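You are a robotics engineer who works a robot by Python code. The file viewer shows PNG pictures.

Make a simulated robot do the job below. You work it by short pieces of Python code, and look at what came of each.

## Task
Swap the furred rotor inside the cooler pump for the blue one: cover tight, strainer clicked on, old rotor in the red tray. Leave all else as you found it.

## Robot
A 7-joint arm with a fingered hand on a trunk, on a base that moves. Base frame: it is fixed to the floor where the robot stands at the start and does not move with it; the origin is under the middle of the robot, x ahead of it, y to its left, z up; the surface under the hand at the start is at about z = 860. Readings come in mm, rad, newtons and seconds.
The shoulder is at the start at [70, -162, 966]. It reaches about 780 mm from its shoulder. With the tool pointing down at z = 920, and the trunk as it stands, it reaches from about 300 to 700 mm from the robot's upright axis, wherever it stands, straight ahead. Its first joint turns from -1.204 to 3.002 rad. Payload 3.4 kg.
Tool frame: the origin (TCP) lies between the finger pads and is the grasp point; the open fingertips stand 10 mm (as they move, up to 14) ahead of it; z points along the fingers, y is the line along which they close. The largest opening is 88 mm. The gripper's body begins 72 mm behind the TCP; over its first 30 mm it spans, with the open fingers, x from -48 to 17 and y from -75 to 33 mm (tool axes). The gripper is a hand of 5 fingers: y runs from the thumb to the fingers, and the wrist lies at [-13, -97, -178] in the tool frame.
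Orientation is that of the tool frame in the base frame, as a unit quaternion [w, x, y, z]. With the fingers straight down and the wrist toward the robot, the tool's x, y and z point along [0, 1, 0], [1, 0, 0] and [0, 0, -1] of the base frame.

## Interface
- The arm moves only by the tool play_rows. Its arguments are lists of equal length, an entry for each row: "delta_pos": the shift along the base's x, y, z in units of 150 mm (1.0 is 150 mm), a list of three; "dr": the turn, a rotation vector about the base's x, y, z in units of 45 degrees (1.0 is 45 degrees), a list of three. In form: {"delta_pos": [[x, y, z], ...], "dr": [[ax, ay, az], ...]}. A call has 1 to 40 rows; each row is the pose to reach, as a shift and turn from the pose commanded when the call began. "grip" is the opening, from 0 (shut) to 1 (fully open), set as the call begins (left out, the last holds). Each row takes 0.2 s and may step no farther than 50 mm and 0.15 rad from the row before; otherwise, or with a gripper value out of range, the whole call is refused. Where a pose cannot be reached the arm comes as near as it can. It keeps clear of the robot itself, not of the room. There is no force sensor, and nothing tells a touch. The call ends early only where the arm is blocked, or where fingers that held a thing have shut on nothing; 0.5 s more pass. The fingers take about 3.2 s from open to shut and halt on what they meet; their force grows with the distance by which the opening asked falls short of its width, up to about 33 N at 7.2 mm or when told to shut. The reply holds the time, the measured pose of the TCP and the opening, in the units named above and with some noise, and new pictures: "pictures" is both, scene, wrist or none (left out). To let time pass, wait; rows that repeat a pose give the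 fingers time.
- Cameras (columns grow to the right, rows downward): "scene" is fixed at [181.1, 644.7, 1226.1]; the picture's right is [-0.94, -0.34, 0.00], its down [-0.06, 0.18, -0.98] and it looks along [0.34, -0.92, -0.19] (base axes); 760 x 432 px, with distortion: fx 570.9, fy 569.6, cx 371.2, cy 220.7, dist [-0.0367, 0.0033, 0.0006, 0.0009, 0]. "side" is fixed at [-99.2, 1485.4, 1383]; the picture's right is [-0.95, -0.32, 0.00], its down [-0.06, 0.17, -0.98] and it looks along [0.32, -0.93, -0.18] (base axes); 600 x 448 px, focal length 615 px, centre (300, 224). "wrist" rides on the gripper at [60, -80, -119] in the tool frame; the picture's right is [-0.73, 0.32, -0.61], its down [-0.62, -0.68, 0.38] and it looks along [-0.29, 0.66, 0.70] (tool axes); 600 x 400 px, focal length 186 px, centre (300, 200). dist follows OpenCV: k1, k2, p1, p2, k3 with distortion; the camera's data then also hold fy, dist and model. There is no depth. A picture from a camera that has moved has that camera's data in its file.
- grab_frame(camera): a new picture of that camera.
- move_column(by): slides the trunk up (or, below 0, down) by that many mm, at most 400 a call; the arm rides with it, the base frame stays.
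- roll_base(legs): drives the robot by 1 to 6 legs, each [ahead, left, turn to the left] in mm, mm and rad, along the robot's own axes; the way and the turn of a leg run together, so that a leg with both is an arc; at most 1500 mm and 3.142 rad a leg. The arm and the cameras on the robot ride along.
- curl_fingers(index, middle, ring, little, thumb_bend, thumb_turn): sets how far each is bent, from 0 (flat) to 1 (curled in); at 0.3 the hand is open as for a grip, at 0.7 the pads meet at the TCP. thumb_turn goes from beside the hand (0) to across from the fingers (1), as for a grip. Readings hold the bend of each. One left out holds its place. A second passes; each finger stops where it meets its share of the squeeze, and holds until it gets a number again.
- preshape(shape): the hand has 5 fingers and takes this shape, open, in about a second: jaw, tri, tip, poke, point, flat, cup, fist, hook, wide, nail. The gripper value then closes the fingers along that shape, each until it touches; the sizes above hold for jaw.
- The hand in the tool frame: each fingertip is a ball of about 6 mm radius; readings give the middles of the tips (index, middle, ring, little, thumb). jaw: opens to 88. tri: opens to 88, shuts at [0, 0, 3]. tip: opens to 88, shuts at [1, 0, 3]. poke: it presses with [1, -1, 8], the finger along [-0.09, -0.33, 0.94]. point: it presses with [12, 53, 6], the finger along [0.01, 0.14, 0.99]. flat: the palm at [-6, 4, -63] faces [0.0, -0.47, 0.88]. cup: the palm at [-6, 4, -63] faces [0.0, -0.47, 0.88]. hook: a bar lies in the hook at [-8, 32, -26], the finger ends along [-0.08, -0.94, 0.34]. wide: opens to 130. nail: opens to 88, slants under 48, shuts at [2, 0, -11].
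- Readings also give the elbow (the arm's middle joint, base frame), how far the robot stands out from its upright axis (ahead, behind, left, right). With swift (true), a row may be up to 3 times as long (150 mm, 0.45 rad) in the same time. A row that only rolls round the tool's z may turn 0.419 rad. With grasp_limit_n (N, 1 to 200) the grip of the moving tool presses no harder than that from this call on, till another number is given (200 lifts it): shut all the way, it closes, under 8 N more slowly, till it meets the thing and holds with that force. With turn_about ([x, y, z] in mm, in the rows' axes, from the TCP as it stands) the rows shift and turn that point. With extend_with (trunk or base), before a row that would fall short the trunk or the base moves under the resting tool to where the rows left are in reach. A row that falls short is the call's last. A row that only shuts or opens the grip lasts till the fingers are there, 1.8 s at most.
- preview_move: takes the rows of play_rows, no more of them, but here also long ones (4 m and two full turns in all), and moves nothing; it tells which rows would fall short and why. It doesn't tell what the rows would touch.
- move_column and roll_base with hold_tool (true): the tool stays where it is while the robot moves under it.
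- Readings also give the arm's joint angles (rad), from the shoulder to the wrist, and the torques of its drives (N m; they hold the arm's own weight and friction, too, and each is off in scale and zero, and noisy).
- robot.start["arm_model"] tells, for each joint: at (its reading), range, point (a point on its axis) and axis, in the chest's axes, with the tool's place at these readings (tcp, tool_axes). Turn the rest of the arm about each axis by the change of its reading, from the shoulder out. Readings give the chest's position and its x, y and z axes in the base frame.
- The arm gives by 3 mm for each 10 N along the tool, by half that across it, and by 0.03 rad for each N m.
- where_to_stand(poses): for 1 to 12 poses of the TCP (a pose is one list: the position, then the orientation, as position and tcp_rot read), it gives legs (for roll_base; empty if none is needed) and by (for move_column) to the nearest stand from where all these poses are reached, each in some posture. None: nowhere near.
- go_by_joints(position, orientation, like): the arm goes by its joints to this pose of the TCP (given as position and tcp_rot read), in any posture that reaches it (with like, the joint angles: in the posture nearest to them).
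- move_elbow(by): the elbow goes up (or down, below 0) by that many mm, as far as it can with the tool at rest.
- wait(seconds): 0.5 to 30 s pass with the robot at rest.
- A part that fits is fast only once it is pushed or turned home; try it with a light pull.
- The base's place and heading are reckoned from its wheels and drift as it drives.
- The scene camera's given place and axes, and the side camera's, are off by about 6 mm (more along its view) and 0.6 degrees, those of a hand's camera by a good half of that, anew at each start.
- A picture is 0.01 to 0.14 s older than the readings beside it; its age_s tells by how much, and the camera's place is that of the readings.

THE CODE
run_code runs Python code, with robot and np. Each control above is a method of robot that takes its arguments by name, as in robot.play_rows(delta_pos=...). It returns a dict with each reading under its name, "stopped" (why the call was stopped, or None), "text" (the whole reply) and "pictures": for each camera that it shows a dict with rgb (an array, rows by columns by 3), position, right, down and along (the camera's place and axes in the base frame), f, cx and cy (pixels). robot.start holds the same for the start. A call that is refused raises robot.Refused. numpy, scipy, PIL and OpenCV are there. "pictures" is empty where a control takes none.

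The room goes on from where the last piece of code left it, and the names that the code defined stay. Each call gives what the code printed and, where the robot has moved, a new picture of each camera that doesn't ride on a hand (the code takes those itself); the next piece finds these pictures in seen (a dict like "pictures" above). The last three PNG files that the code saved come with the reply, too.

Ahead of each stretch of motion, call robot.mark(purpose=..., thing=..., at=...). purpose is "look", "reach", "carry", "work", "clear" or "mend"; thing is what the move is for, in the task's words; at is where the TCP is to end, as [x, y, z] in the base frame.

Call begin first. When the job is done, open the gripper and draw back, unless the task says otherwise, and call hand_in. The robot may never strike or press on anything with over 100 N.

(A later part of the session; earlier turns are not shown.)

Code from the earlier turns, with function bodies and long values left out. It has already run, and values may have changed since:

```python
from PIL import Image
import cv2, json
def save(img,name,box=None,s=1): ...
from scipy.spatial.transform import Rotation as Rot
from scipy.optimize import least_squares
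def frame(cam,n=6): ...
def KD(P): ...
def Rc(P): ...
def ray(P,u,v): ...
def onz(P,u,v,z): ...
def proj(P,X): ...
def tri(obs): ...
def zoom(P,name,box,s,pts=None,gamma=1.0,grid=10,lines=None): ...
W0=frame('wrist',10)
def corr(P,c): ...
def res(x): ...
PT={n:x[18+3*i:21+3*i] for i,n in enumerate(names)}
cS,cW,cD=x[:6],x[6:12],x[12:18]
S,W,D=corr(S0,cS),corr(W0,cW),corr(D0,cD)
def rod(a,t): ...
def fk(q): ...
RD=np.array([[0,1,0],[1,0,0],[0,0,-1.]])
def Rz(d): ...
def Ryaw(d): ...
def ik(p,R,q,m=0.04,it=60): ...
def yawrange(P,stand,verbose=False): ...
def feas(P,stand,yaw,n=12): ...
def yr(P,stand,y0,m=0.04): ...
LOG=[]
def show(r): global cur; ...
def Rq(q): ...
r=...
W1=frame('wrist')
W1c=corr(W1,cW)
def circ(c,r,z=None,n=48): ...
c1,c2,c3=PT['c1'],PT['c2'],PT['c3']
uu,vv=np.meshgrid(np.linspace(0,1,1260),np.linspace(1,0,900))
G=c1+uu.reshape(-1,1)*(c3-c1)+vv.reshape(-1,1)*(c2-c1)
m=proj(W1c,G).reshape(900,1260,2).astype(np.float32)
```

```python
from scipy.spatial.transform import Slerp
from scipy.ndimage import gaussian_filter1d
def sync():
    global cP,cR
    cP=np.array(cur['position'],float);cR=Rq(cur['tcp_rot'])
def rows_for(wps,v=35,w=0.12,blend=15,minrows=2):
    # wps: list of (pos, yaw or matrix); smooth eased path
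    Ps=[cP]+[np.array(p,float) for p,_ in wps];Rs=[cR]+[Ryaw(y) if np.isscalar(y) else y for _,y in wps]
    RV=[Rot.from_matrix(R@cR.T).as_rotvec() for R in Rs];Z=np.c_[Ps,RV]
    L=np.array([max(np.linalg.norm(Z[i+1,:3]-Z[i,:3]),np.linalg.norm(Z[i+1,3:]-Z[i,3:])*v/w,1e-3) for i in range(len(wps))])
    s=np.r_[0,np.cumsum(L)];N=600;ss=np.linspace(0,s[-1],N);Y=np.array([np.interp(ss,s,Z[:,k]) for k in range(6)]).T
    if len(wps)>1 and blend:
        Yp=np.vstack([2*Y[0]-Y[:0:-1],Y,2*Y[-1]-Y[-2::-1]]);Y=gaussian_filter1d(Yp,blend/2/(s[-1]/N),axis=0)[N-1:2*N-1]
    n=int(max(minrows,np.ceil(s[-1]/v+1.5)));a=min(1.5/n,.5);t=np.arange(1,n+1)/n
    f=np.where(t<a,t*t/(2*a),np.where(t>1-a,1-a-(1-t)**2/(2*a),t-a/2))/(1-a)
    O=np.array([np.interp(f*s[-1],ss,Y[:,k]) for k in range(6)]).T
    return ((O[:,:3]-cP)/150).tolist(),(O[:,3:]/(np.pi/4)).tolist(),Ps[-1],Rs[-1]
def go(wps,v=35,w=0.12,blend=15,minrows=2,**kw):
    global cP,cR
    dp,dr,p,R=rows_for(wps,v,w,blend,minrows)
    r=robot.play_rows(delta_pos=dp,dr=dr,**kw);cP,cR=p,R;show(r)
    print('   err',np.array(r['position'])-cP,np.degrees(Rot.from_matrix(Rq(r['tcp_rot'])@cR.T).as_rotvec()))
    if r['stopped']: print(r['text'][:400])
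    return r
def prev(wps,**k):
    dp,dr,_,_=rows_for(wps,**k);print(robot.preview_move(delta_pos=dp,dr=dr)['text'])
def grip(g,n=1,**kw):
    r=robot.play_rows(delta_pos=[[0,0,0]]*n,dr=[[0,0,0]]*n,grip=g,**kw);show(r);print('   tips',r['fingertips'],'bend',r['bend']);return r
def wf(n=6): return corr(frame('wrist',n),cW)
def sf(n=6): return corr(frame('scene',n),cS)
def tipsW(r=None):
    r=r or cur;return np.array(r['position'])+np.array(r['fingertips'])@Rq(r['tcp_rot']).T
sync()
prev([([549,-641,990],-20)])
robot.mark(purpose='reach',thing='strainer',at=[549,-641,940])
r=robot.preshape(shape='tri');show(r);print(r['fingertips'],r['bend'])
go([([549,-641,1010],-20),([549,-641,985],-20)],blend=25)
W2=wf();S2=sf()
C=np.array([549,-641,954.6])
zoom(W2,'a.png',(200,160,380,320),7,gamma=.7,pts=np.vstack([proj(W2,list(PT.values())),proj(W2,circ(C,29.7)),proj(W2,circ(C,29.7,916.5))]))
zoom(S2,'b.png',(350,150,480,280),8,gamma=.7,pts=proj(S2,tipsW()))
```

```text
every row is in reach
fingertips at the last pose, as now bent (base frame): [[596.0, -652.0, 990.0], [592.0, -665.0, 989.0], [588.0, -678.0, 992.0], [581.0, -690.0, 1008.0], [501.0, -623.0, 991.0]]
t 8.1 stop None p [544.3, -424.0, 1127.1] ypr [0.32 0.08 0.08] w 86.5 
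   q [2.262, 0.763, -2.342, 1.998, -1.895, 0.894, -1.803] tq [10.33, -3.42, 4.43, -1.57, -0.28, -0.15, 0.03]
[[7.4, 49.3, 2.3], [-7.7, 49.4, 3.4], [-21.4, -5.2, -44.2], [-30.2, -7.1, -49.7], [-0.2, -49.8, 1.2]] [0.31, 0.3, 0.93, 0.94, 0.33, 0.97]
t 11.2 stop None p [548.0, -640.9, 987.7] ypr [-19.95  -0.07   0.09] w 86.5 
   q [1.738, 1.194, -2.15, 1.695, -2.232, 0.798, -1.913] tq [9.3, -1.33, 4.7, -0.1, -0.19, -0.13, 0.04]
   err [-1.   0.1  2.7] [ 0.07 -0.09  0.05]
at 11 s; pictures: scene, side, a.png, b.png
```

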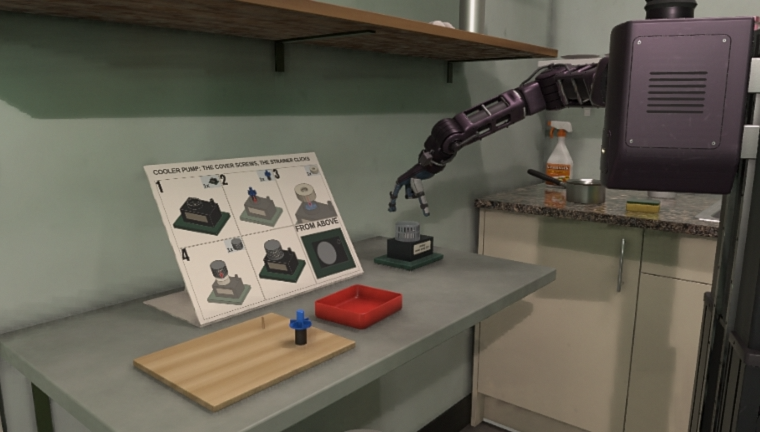

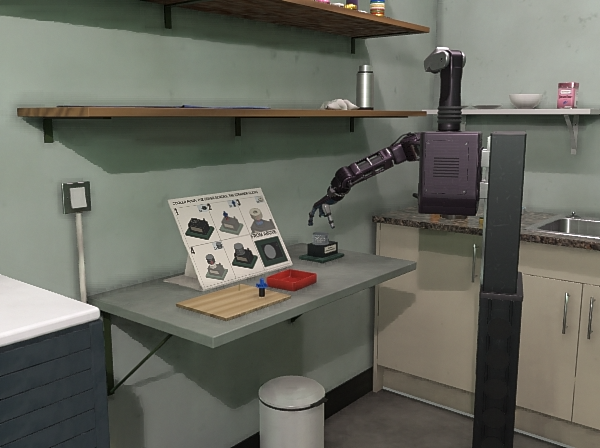

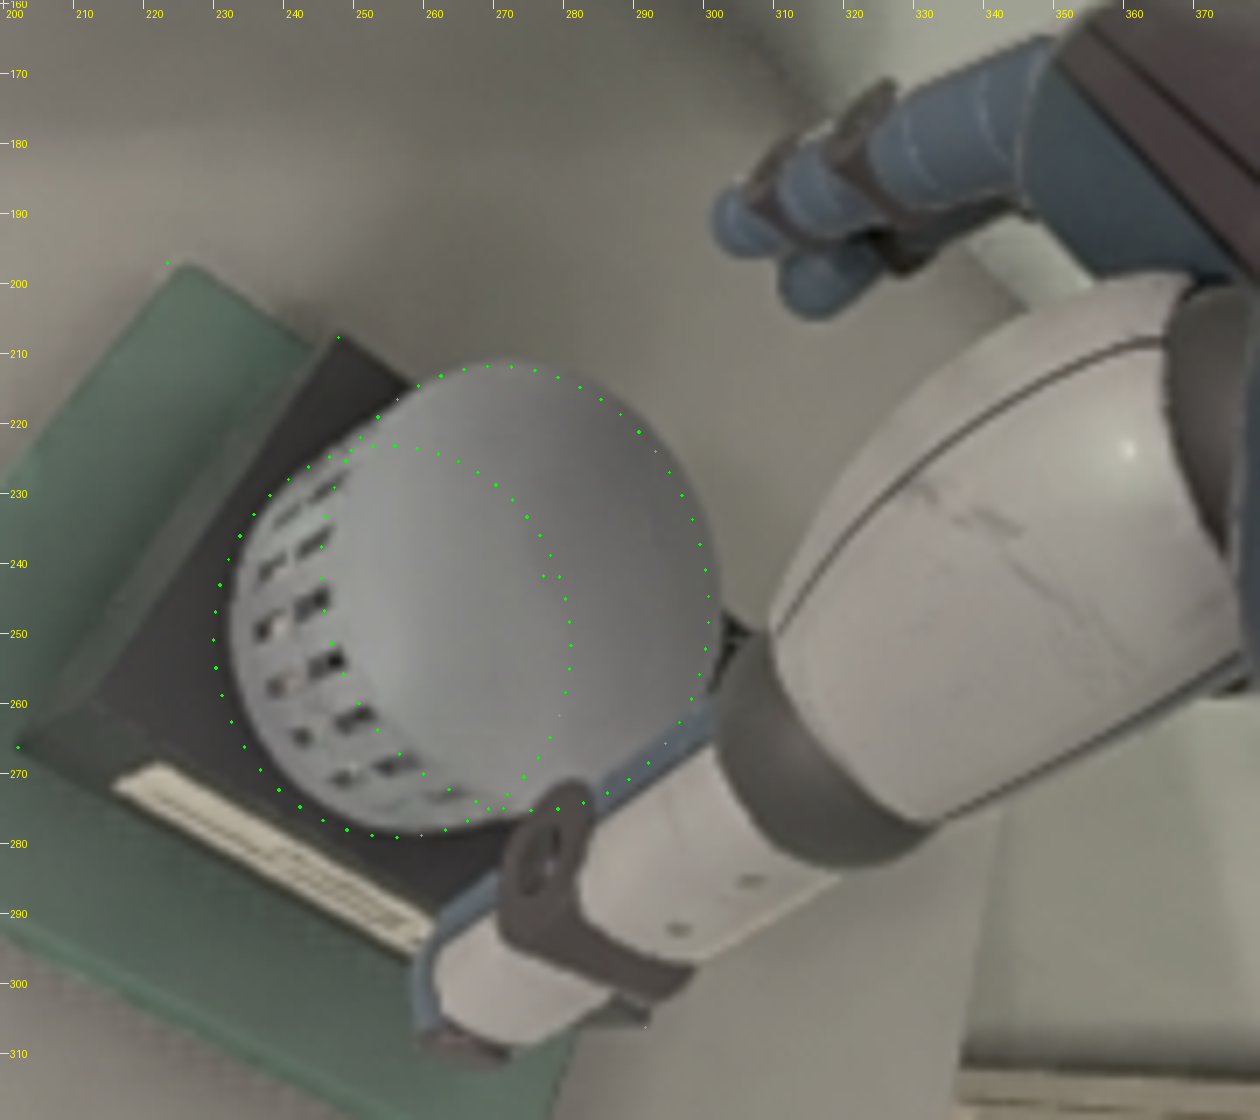

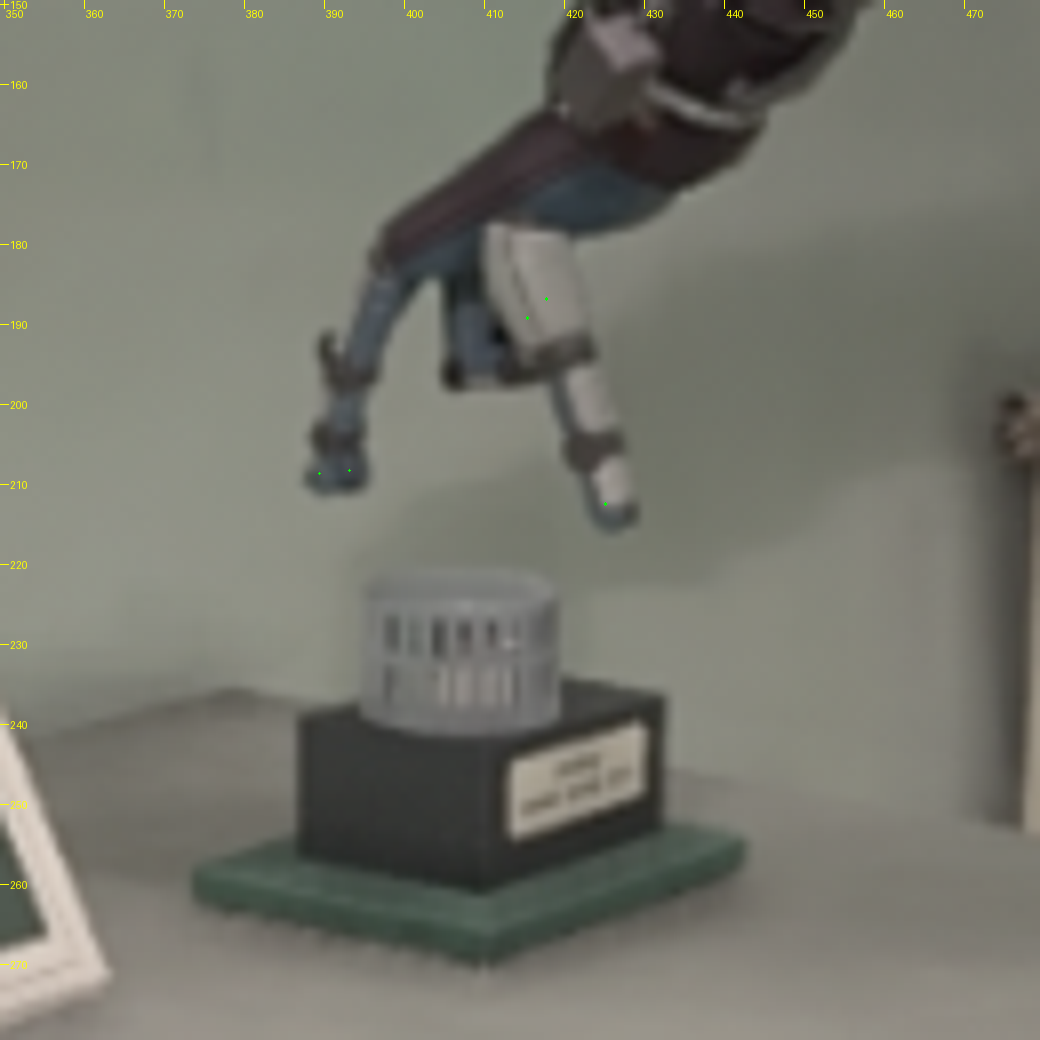

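```python
from scipy.ndimage import map_coordinates,gaussian_filter
Rs=Rq(robot.start['tcp_rot']);CAMP=Rs.T@(W0['position']-robot.start['position']);CAMR=Rc(W0)@Rs
def tcp_of(Wraw):
    R=Rc(Wraw).T@CAMR;U,_,Vt=np.linalg.svd(R);R=U@Vt
    return Wraw['position']-R@CAMP,R
def now(n=6):
    p,R=tcp_of(frame('wrist',n));print('now',p,Rot.from_matrix(R@RD.T).as_euler('ZYX',degrees=True),'err',p-cP);return p,R
print(CAMP,[robot.grab_frame(camera='wrist')['pictures']['wrist']['position'] for _ in range(4)]);now()
def edges(P,c,r,z,angs,rad=3.):
    a=np.radians(angs);f=lambda rr:proj(P,np.c_[c[0]+rr*np.cos(a),c[1]+rr*np.sin(a),np.full(len(a),z)])
    u=f(r);t=proj(P,np.c_[c[0]+r*np.cos(a+.01),c[1]+r*np.sin(a+.01),np.full(len(a),z)])-u;n=np.c_[t[:,1],-t[:,0]];n/=np.linalg.norm(n,axis=1)[:,None]
    s=np.arange(-rad,rad+.01,.1);out=[];img=np.sqrt(P['rgb'].astype(float))*16
    for ui,ni in zip(u,n):
        xy=ui+s[:,None]*ni;v=np.array([map_coordinates(img[...,k],[xy[:,1],xy[:,0]],order=1) for k in range(3)])
        g=np.linalg.norm(gaussian_filter1d(v,5,axis=1,order=1,mode='nearest'),axis=0)*10;k=g.argmax()
        if 3<k<len(s)-4 and g[k]>6: out.append(xy[k])
    return np.array(out)
def fitcyl(obs,c0,zs,r0,fixz=False):
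    # obs: (P, index of z, pixel pts)
    def f(x):
        z=zs if fixz else x[3:]
        return np.concatenate([[np.linalg.norm(onz(P,u,v,z[k])[:2]-x[:2])-x[2] for u,v in e] for P,k,e in obs])
    s=least_squares(f,np.r_[c0[:2],r0] if fixz else np.r_[c0[:2],r0,zs],loss='soft_l1',f_scale=.4);return s.x,np.median(np.abs(s.fun))
def azi(P,c): return np.degrees(np.arctan2(P['position'][1]-c[1],P['position'][0]-c[0]))
C=np.array([549.8,-643,954.6]);obs=[]
for P in (W1c,W2):
    a=azi(P,C);obs+=[(P,0,edges(P,C,29.7,954.6,a+180+np.arange(-80 if P is W1c else -10,90,5),2.5)),(P,1,edges(P,C,29.7,916.5,a+np.arange(-65,66,5),2.5))]
print(fitcyl(obs,C,[954.6,916.5],29.7),fitcyl(obs[2:],C,[954.6,916.5],29.7,True),fitcyl(obs[:2],C,[954.6,916.5],29.7,True))
zoom(W2,'a.png',(220,195,320,295),10,gamma=.7,pts=np.vstack([obs[2][2],obs[3][2]]))
print(cur['text'])
```

```text
[  59.77  -79.53 -119.33] [array([ 492.4, -558. , 1105.7]), array([ 492.4, -558. , 1105.7]), array([ 492.4, -558. , 1105.7]), array([ 492.4, -558. , 1105.7])]
now [ 546.95 -641.25  986.41] [-20.03  -0.11   0.11] err [-2.05 -0.25  1.41]
(array([ 551.1 , -643.89,   30.2 ,  952.82,  915.03]), np.float64(0.2228577838944794)) (array([ 550.43, -643.15,   29.88]), np.float64(0.1226288311735182)) (array([ 550.63, -642.35,   29.75]), np.float64(0.3852656817021902))
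time_s: 11.2
position: [548.0, -640.9, 987.7]
tcp_rot: [0.0, 0.819, 0.574, 0.001]
grip_width: 86.5
shape: tri
bend: [0.31, 0.3, 0.95, 0.96, 0.3, 0.97]
fingertips: [[7.4, 49.3, 2.3], [-7.7, 49.4, 3.4], [-21.4, -6.1, -47.0], [-31.3, -6.0, -51.7], [-0.2, -49.8, 1.2]]
joint angles: [1.738, 1.194, -2.15, 1.695, -2.232, 0.798, -1.913]
joint torques: [9.3, -1.33, 4.7, -0.1, -0.19, -0.13, 0.04]
elbow: [225.9, -701.3, 1275.6]
joints allow a turn about the tool's z of: [1.571, -0.349]
trunk travel left (down, up): [-752.0, 188.0]
robot x, y, heading: [19.9, -264.6, 0.001]
stands out: [586.0, 261.0, 261.0, 511.0]
chest position: [20.8, -266.2, 1265.9]
chest axes: [[1.0, 0.006, -0.0005], [-0.006, 1.0, 0.0023], [0.0005, -0.0023, 1.0]]
at 11 s; pictures: a.png
```

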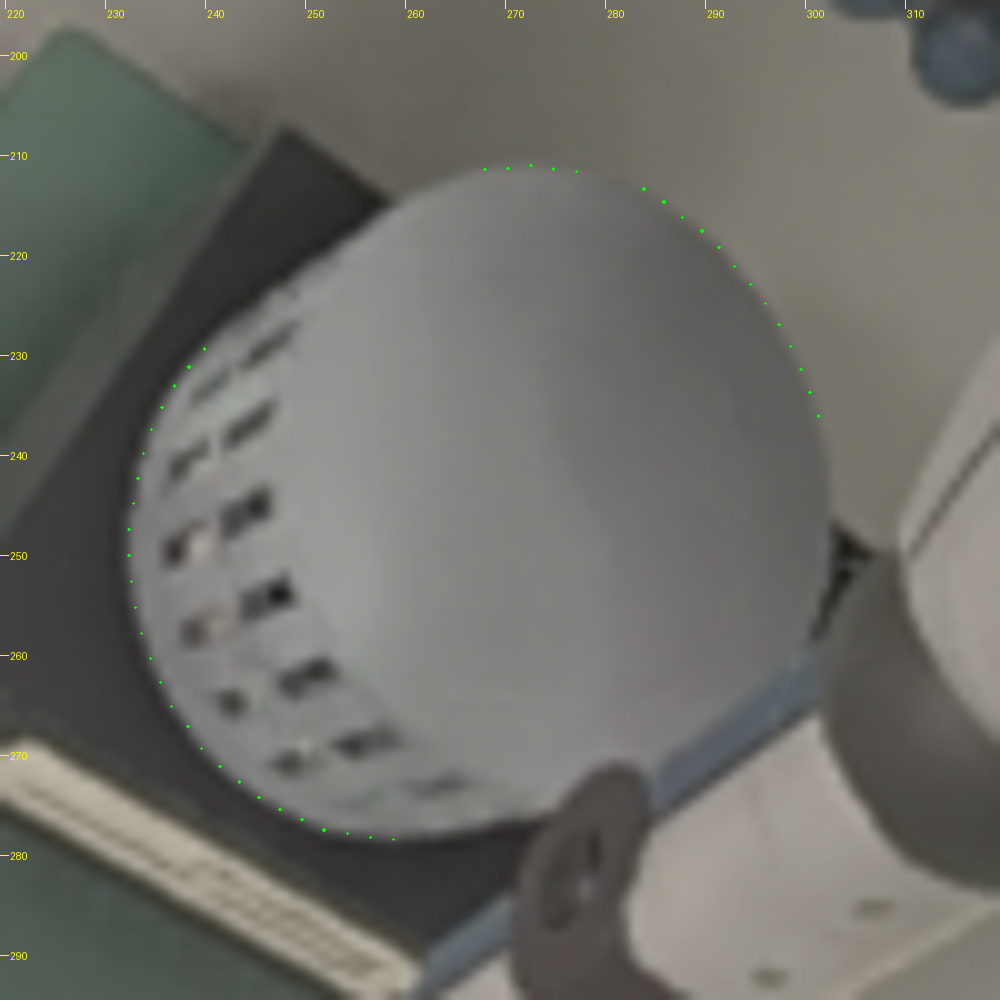

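```python
cP=np.array([547.3,-641.2,986.4])
AXC=np.array([550.7,-643.4])
robot.mark(purpose='reach',thing='strainer',at=[*AXC,943])
go([([*AXC,943],-20)],v=18)
p,R=now()
W3=wf();S3=sf();C=np.r_[AXC,954]
zoom(W3,'a.png',(220,160,380,320),7,gamma=.7,pts=np.vstack([proj(W3,circ(C,30)),proj(W3,circ(C,30,916))]))
zoom(S3,'b.png',(360,180,460,280),10,gamma=.7,pts=proj(S3,tipsW()))
a=azi(W3,C);o3=[(W3,0,edges(W3,C,30,954,a+180+np.arange(20,90,5),2.5)),(W3,1,edges(W3,C,30,916,a+np.arange(-65,20,5),2.5))]
print(fitcyl(obs[2:]+o3,C,[954.6,916.5],29.7),fitcyl(o3,C,[954,916],29.7,True))
```

```text
t 12.4 stop None p [550.5, -642.5, 943.4] ypr [-19.95  -0.07   0.09] w 86.5 
   q [1.609, 1.143, -2.147, 1.611, -2.327, 0.7, -1.817] tq [9.03, -0.26, 4.53, -0.12, -0.24, -0.12, 0.03]
   err [-0.2  0.9  0.4] [ 0.07 -0.09  0.05]
now [ 550.17 -642.23  942.32] [-19.96  -0.15   0.05] err [-0.53  1.17 -0.68]
(array([ 550.73, -642.87,   30.04,  954.42,  916.39]), np.float64(0.35815683548880983)) (array([ 551.63, -642.28,   30.02]), np.float64(0.14514095174712338))
at 12 s; pictures: scene, side, a.png, b.png
```

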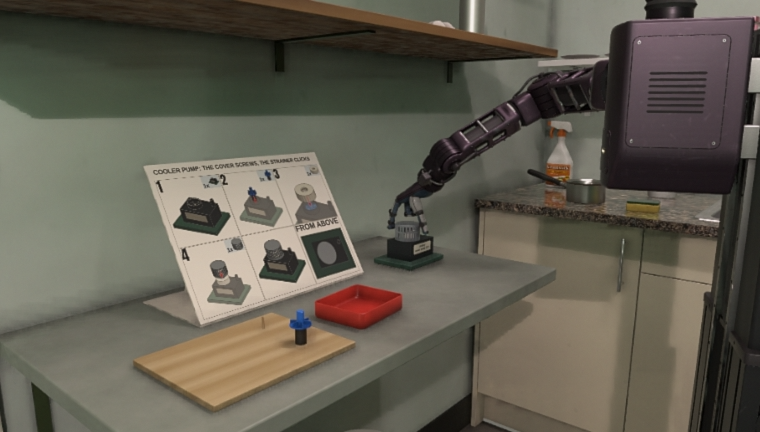

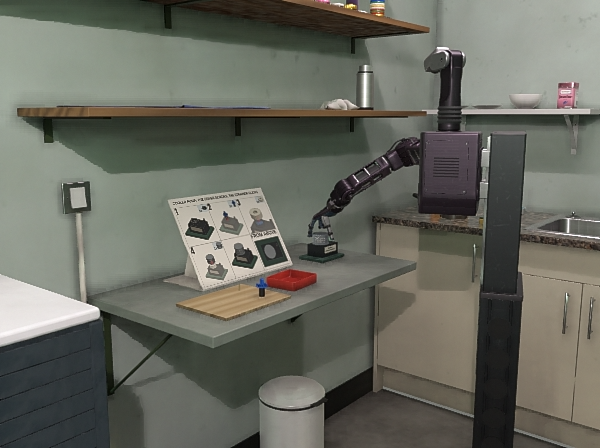

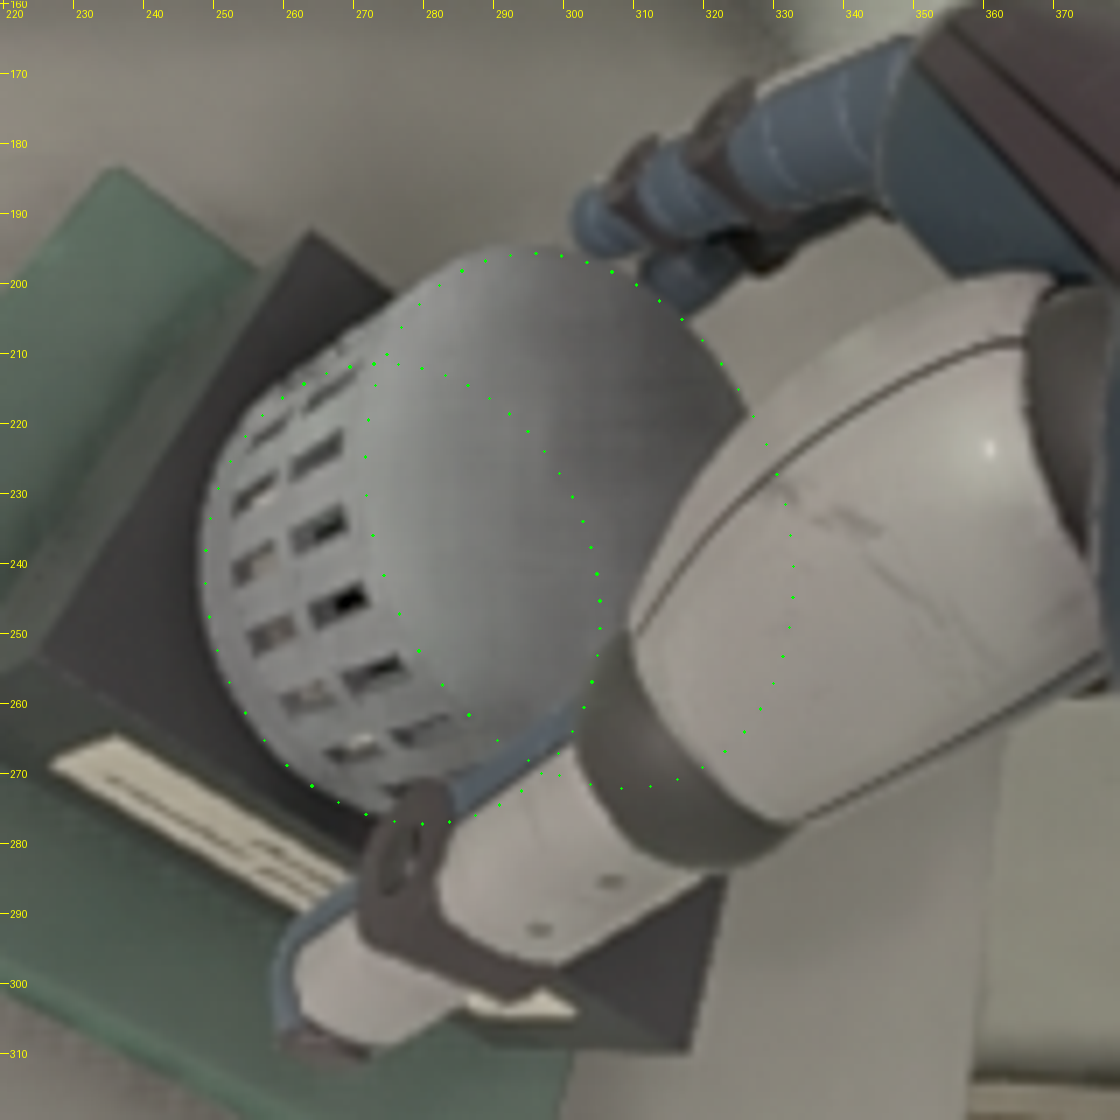

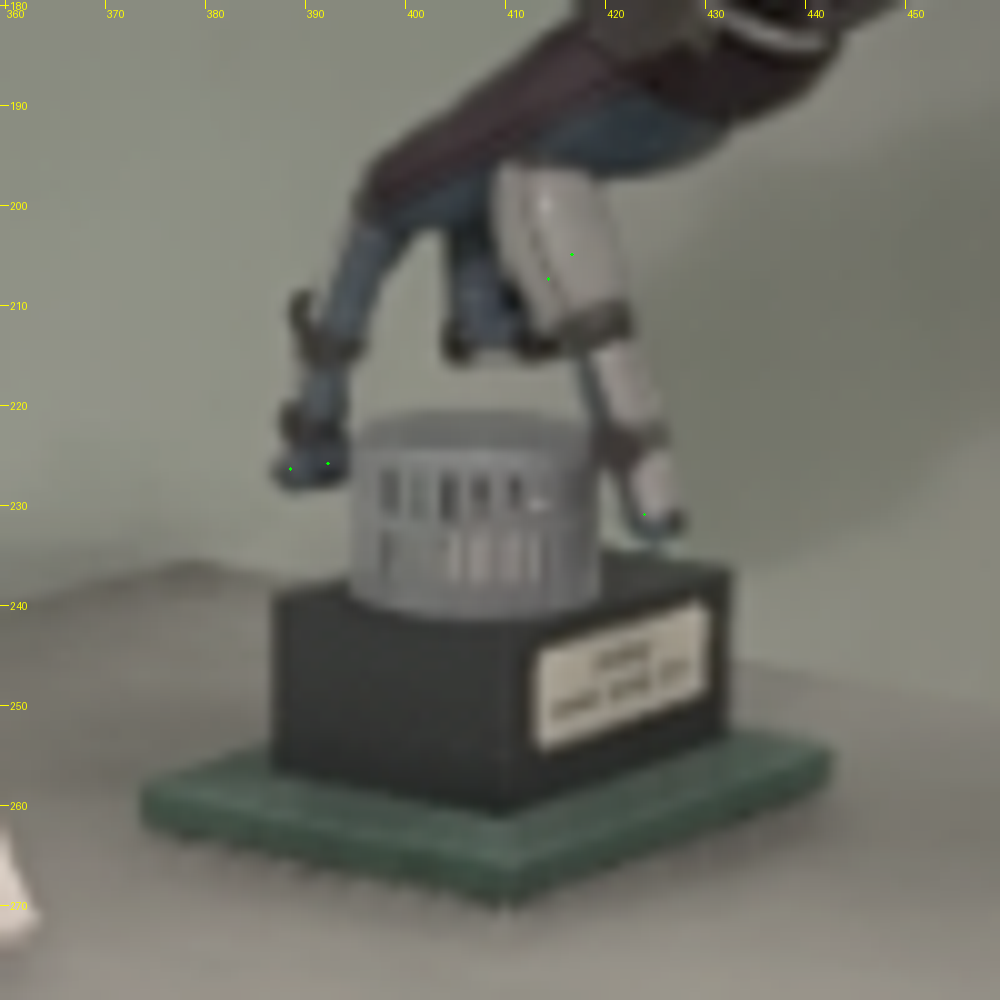

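```python
robot.mark(purpose='reach',thing='strainer',at=[*AXC,943])
grip(0.0)
W4=wf();S4=sf();now()
zoom(W4,'a.png',(220,160,380,320),7,gamma=.7,pts=np.vstack([proj(W4,circ(C,30)),proj(W4,circ(C,30,916)),proj(W4,tipsW())]))
zoom(S4,'b.png',(360,180,460,280),10,gamma=.7,pts=proj(S4,tipsW()))
```

```text
t 14.6 stop None p [550.2, -642.6, 943.6] ypr [-19.79   0.03   0.16] w 40.8 
   q [1.611, 1.143, -2.149, 1.609, -2.321, 0.698, -1.824] tq [10.03, -0.49, 4.76, -0.68, -0.23, -0.26, 0.09]
   tips [[8.2, 32.0, 3.3], [-8.4, 30.9, 3.3], [-20.4, -5.5, -51.6], [-30.6, -5.6, -56.3], [-0.5, -31.8, 3.3]] bend [0.47, 0.47, 0.99, 1.0, 0.59, 1.0]
now [ 550.31 -642.63  942.58] [-19.85  -0.01   0.11] err [-0.39  0.77 -0.42]
at 15 s; pictures: scene, side, a.png, b.png
```

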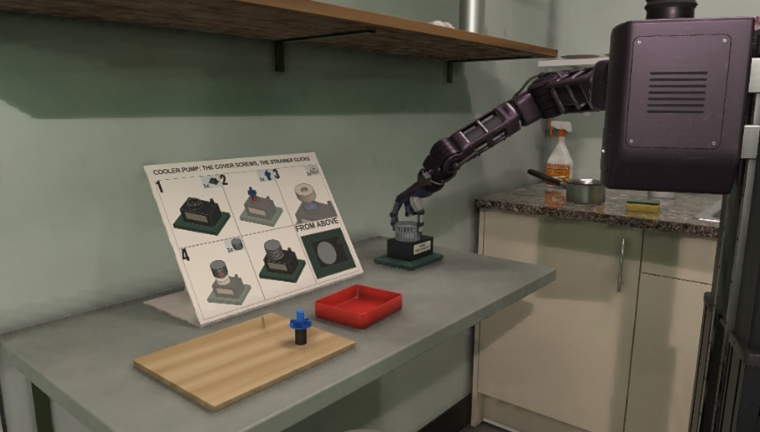

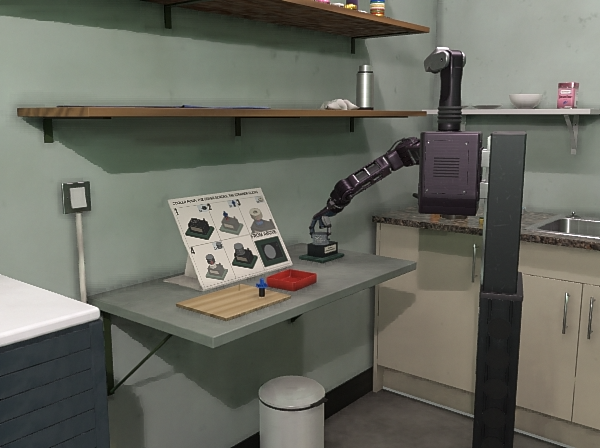

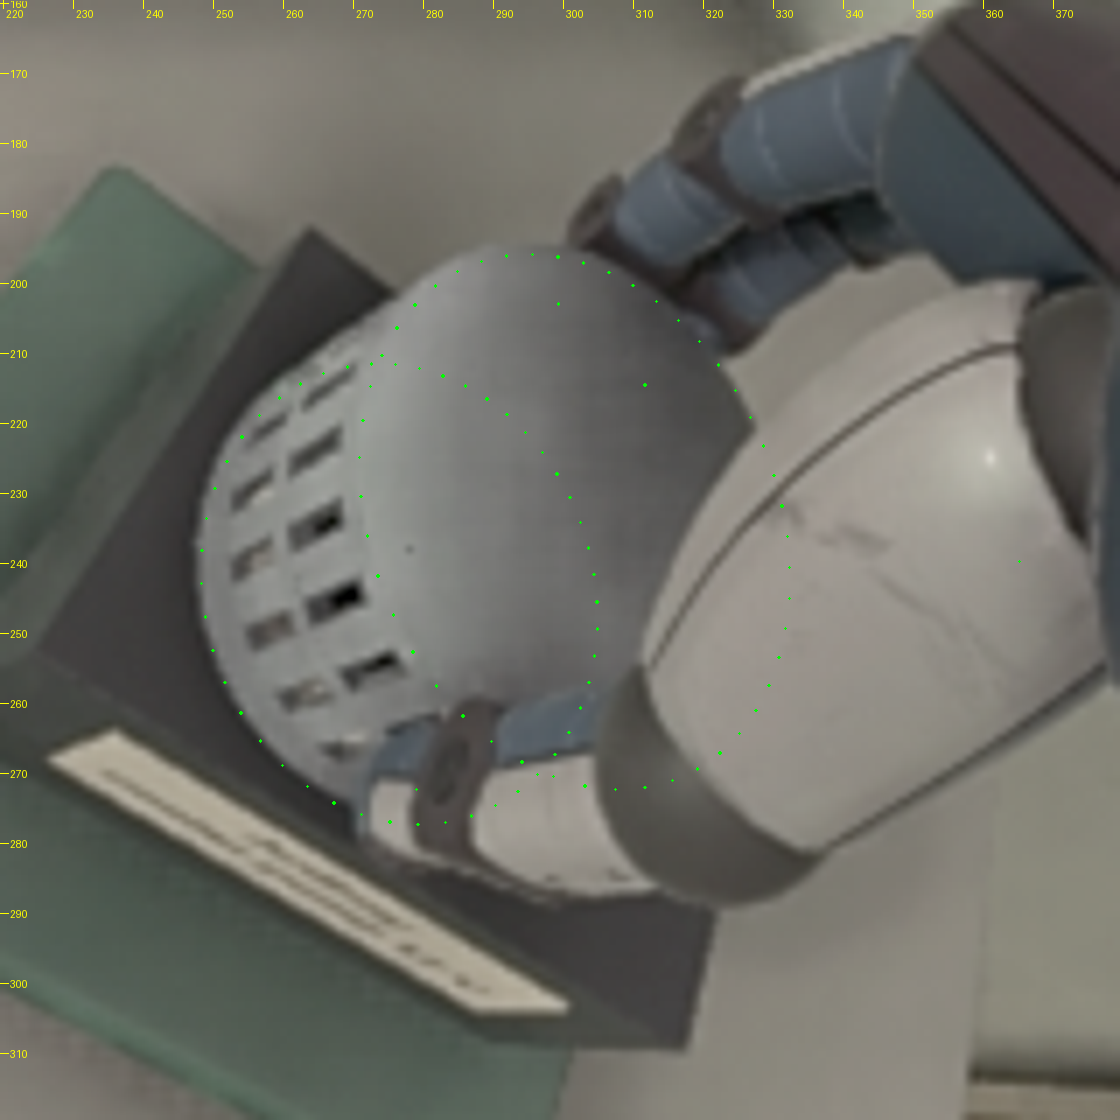

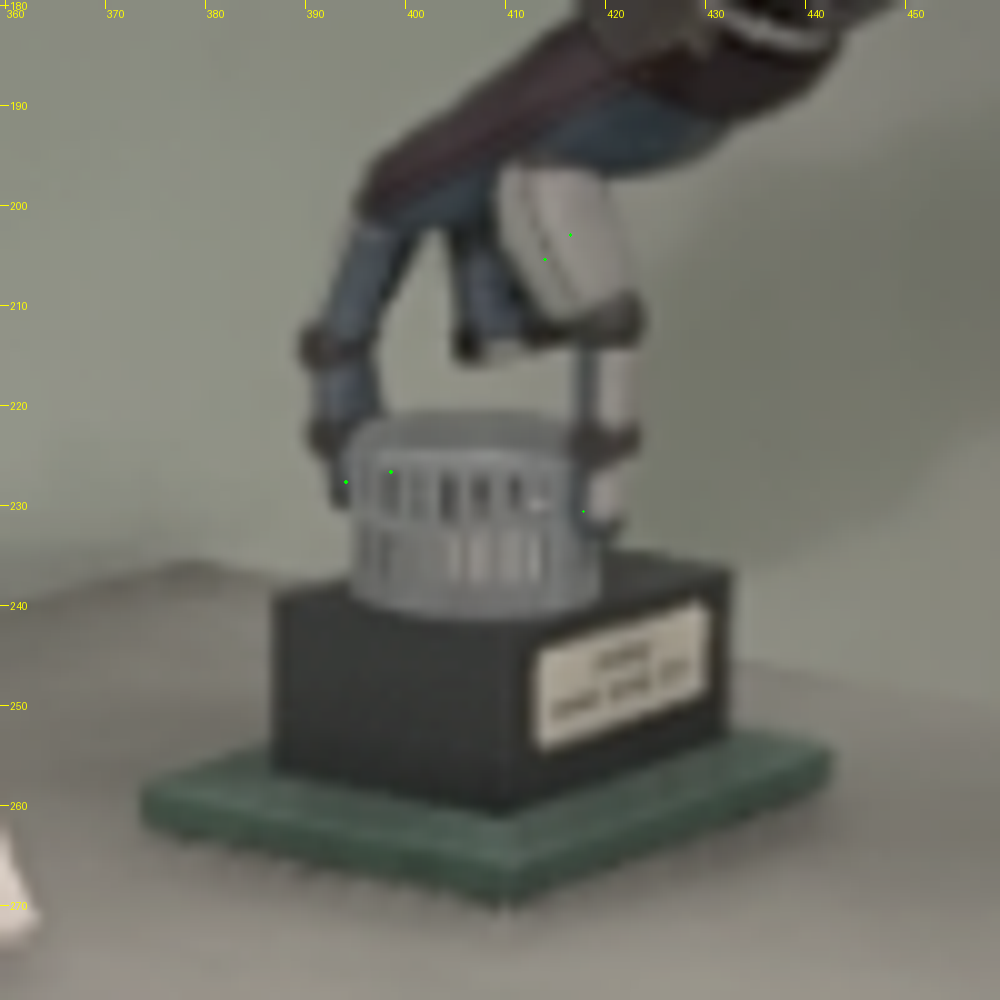

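```python
G_str=dict(cmd=cP.copy(),meas=np.array([550.3,-642.6,943.0]),W=W4)
robot.mark(purpose='work',thing='strainer',at=[*AXC,957])
go([([*AXC,957],-20)],v=3.5);print(cur['fingertips'])
W5=wf();S5=sf();now()
zoom(W5,'a.png',(220,160,380,320),7,gamma=.7)
zoom(S5,'b.png',(360,180,460,280),10,gamma=.7)
```

```text
t 16.0 stop None p [551.5, -643.2, 957.3] ypr [-19.95   0.     0.  ] w 39.4 
   q [1.644, 1.157, -2.142, 1.634, -2.295, 0.731, -1.852] tq [10.27, -1.47, 5.34, 0.27, -0.11, -0.68, 0.1]
   err [0.8 0.2 0.3] [0.   0.   0.05]
[[6.8, 32.0, 3.3], [-7.9, 29.4, 3.4], [-20.4, -4.7, -54.5], [-31.2, -4.1, -59.0], [0.4, -32.4, 3.0]]
now [ 551.83 -642.41  955.26] [-20.01  -0.17   0.04] err [ 1.13  0.99 -1.74]
at 16 s; pictures: scene, side, a.png, b.png
```

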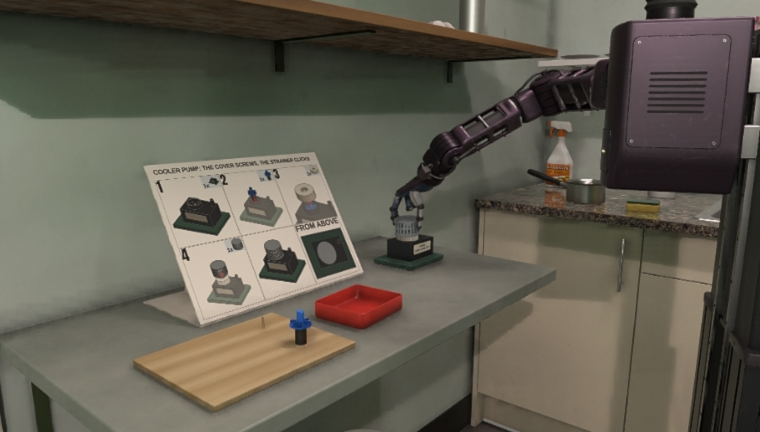

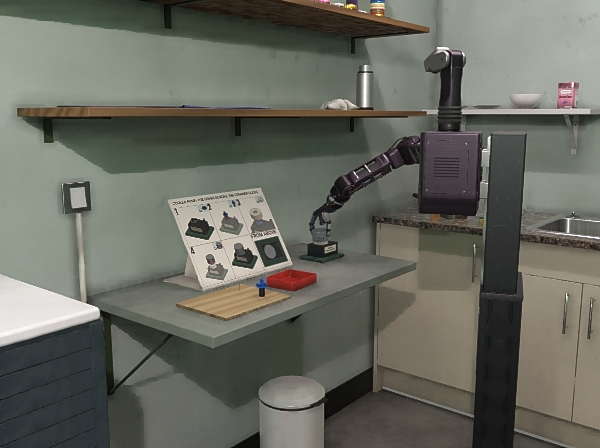

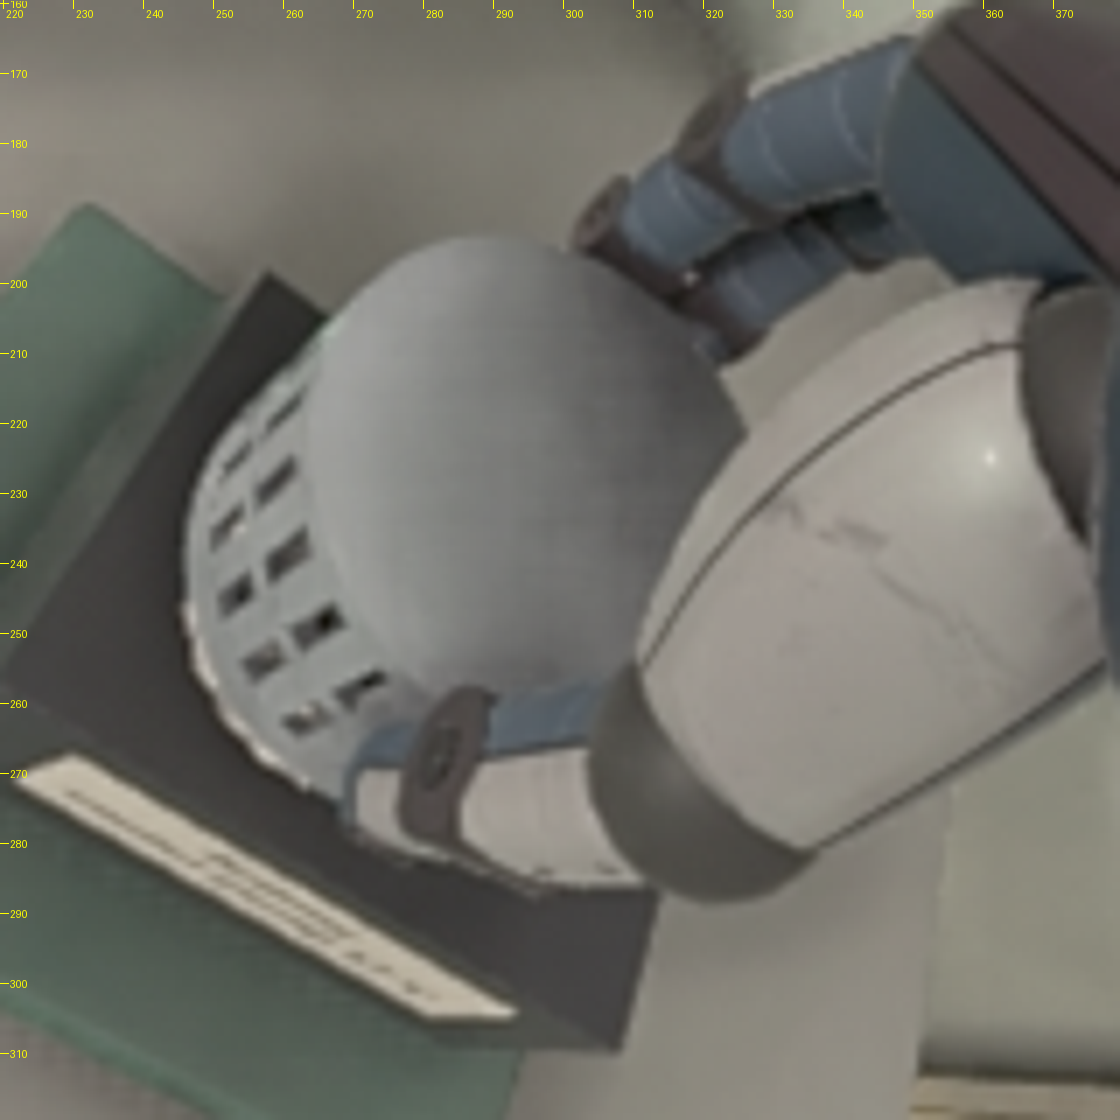

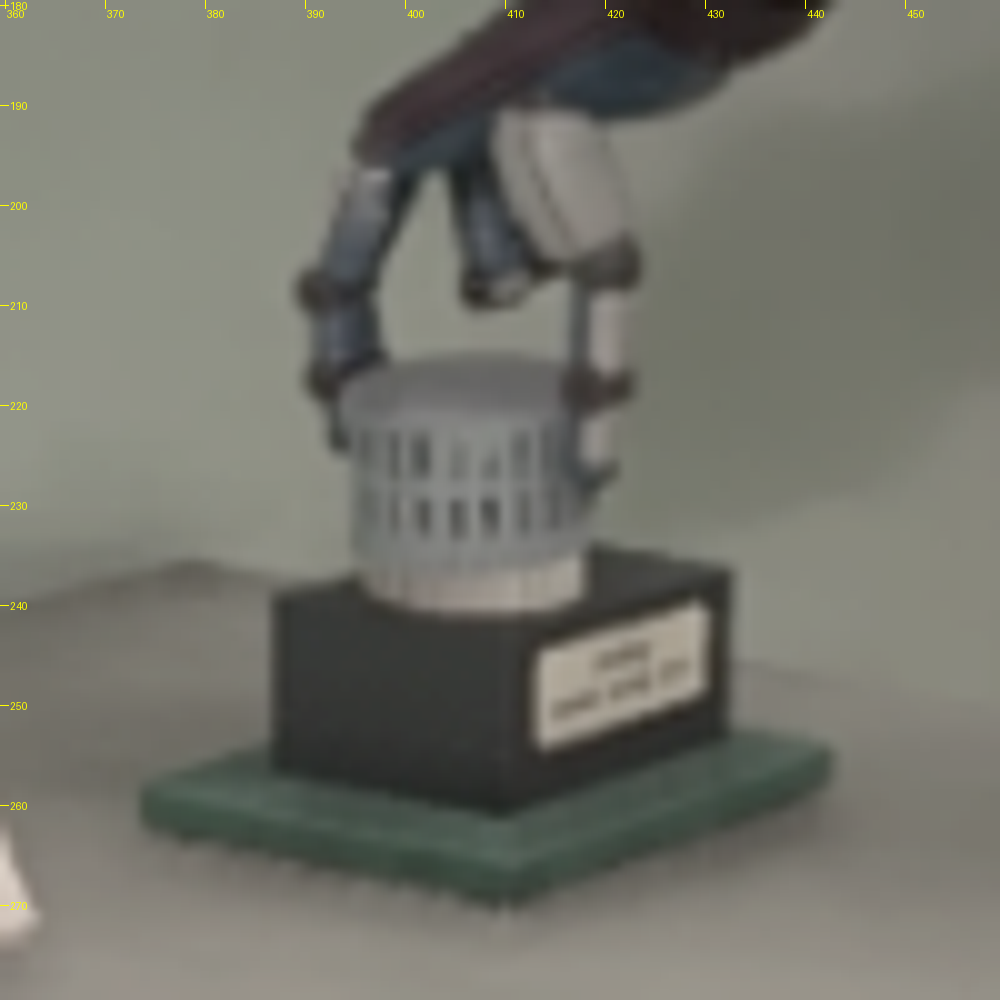

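```python
robot.mark(purpose='carry',thing='strainer',at=[*AXC,990])
go([([*AXC,990],-20)],v=8,grasp_limit_n=12);print(cur['fingertips'])
W6=wf();S6=sf();now()
zoom(W6,'a.png',(220,160,380,320),7,gamma=.7)
zoom(S6,'b.png',(360,170,460,270),10,gamma=.7)
```

```text
t 17.6 stop None p [552.7, -642.5, 989.5] ypr [-19.95  -0.07   0.09] w 49.6 
   q [1.724, 1.192, -2.119, 1.677, -2.215, 0.803, -1.941] tq [9.21, -1.9, 4.63, -0.45, -0.24, -0.18, 0.01]
   err [ 2.   0.9 -0.5] [ 0.07 -0.09  0.05]
[[6.8, 32.0, 3.3], [-7.9, 29.4, 3.4], [-20.7, -4.4, -55.9], [-31.0, -4.5, -60.0], [1.4, -33.7, 2.6]]
now [ 550.7  -643.54  989.41] [-19.99  -0.05   0.13] err [-0.   -0.14 -0.59]
at 18 s; pictures: scene, side, a.png, b.png
```

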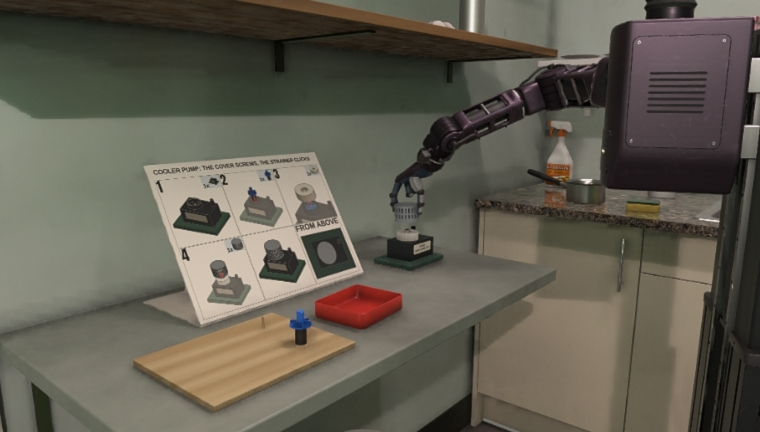

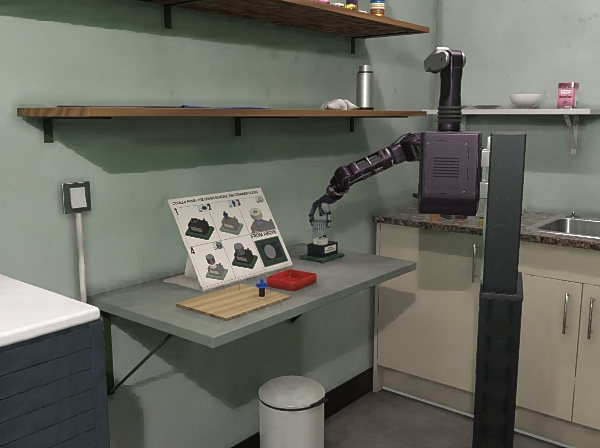

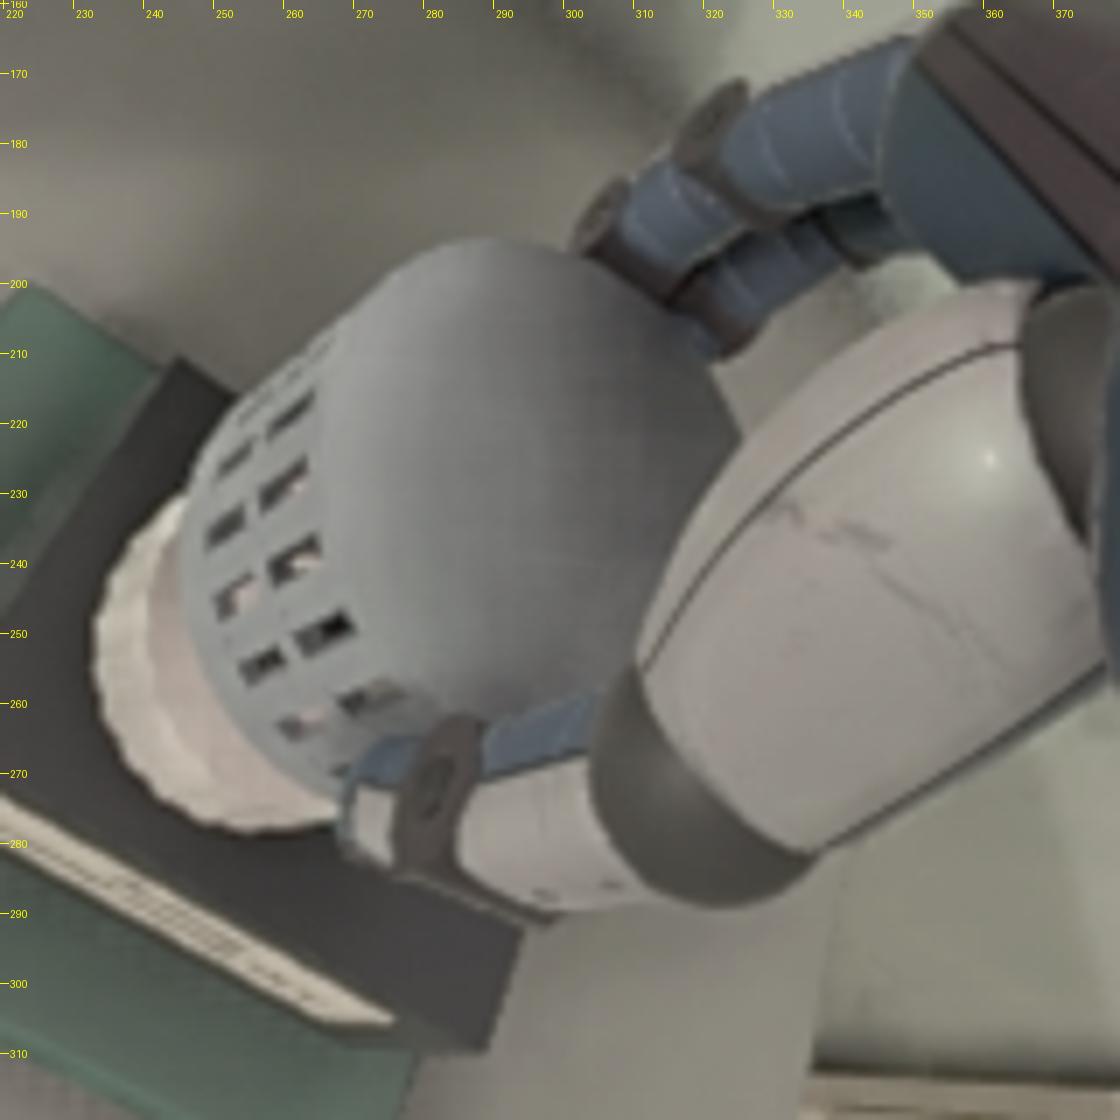

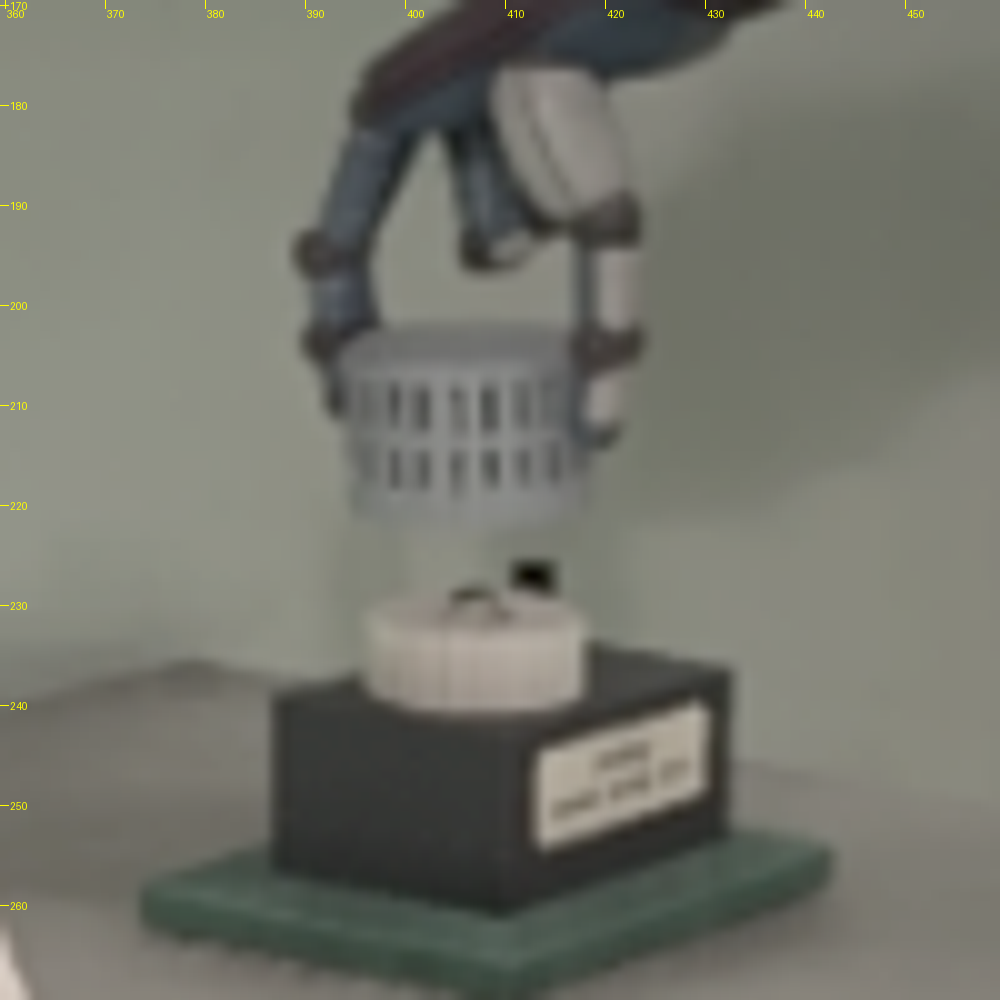

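```python
PK_S=np.array([480,-410.])
robot.mark(purpose='carry',thing='strainer',at=[*PK_S,887])
go([([530,-570,992],-20),([*PK_S,935],-20),([*PK_S,895],-20)],v=30,blend=30)
W7=wf();S7=sf();now()
zoom(W7,'a.png',(0,0,600,400),2,gamma=.7,grid=50)
zoom(S7,'b.png',(360,210,470,320),9,gamma=.7,pts=np.vstack([proj(S7,circ(PK_S,29,860)),proj(S7,tipsW())]))
```

```text
t 20.5 stop None p [482.3, -407.6, 895.5] ypr [-19.95  -0.07   0.09] w 50.4 
   q [1.452, 0.682, -2.168, 2.016, -2.644, 1.286, -1.033] tq [10.01, 0.49, 3.74, 0.68, -0.35, 0.16, -0.02]
   err [2.3 2.4 0.5] [ 0.07 -0.09  0.05]
now [ 481.9  -408.34  895.62] [-19.94  -0.09   0.07] err [1.9  1.66 0.62]
at 21 s; pictures: scene, side, a.png, b.png
```

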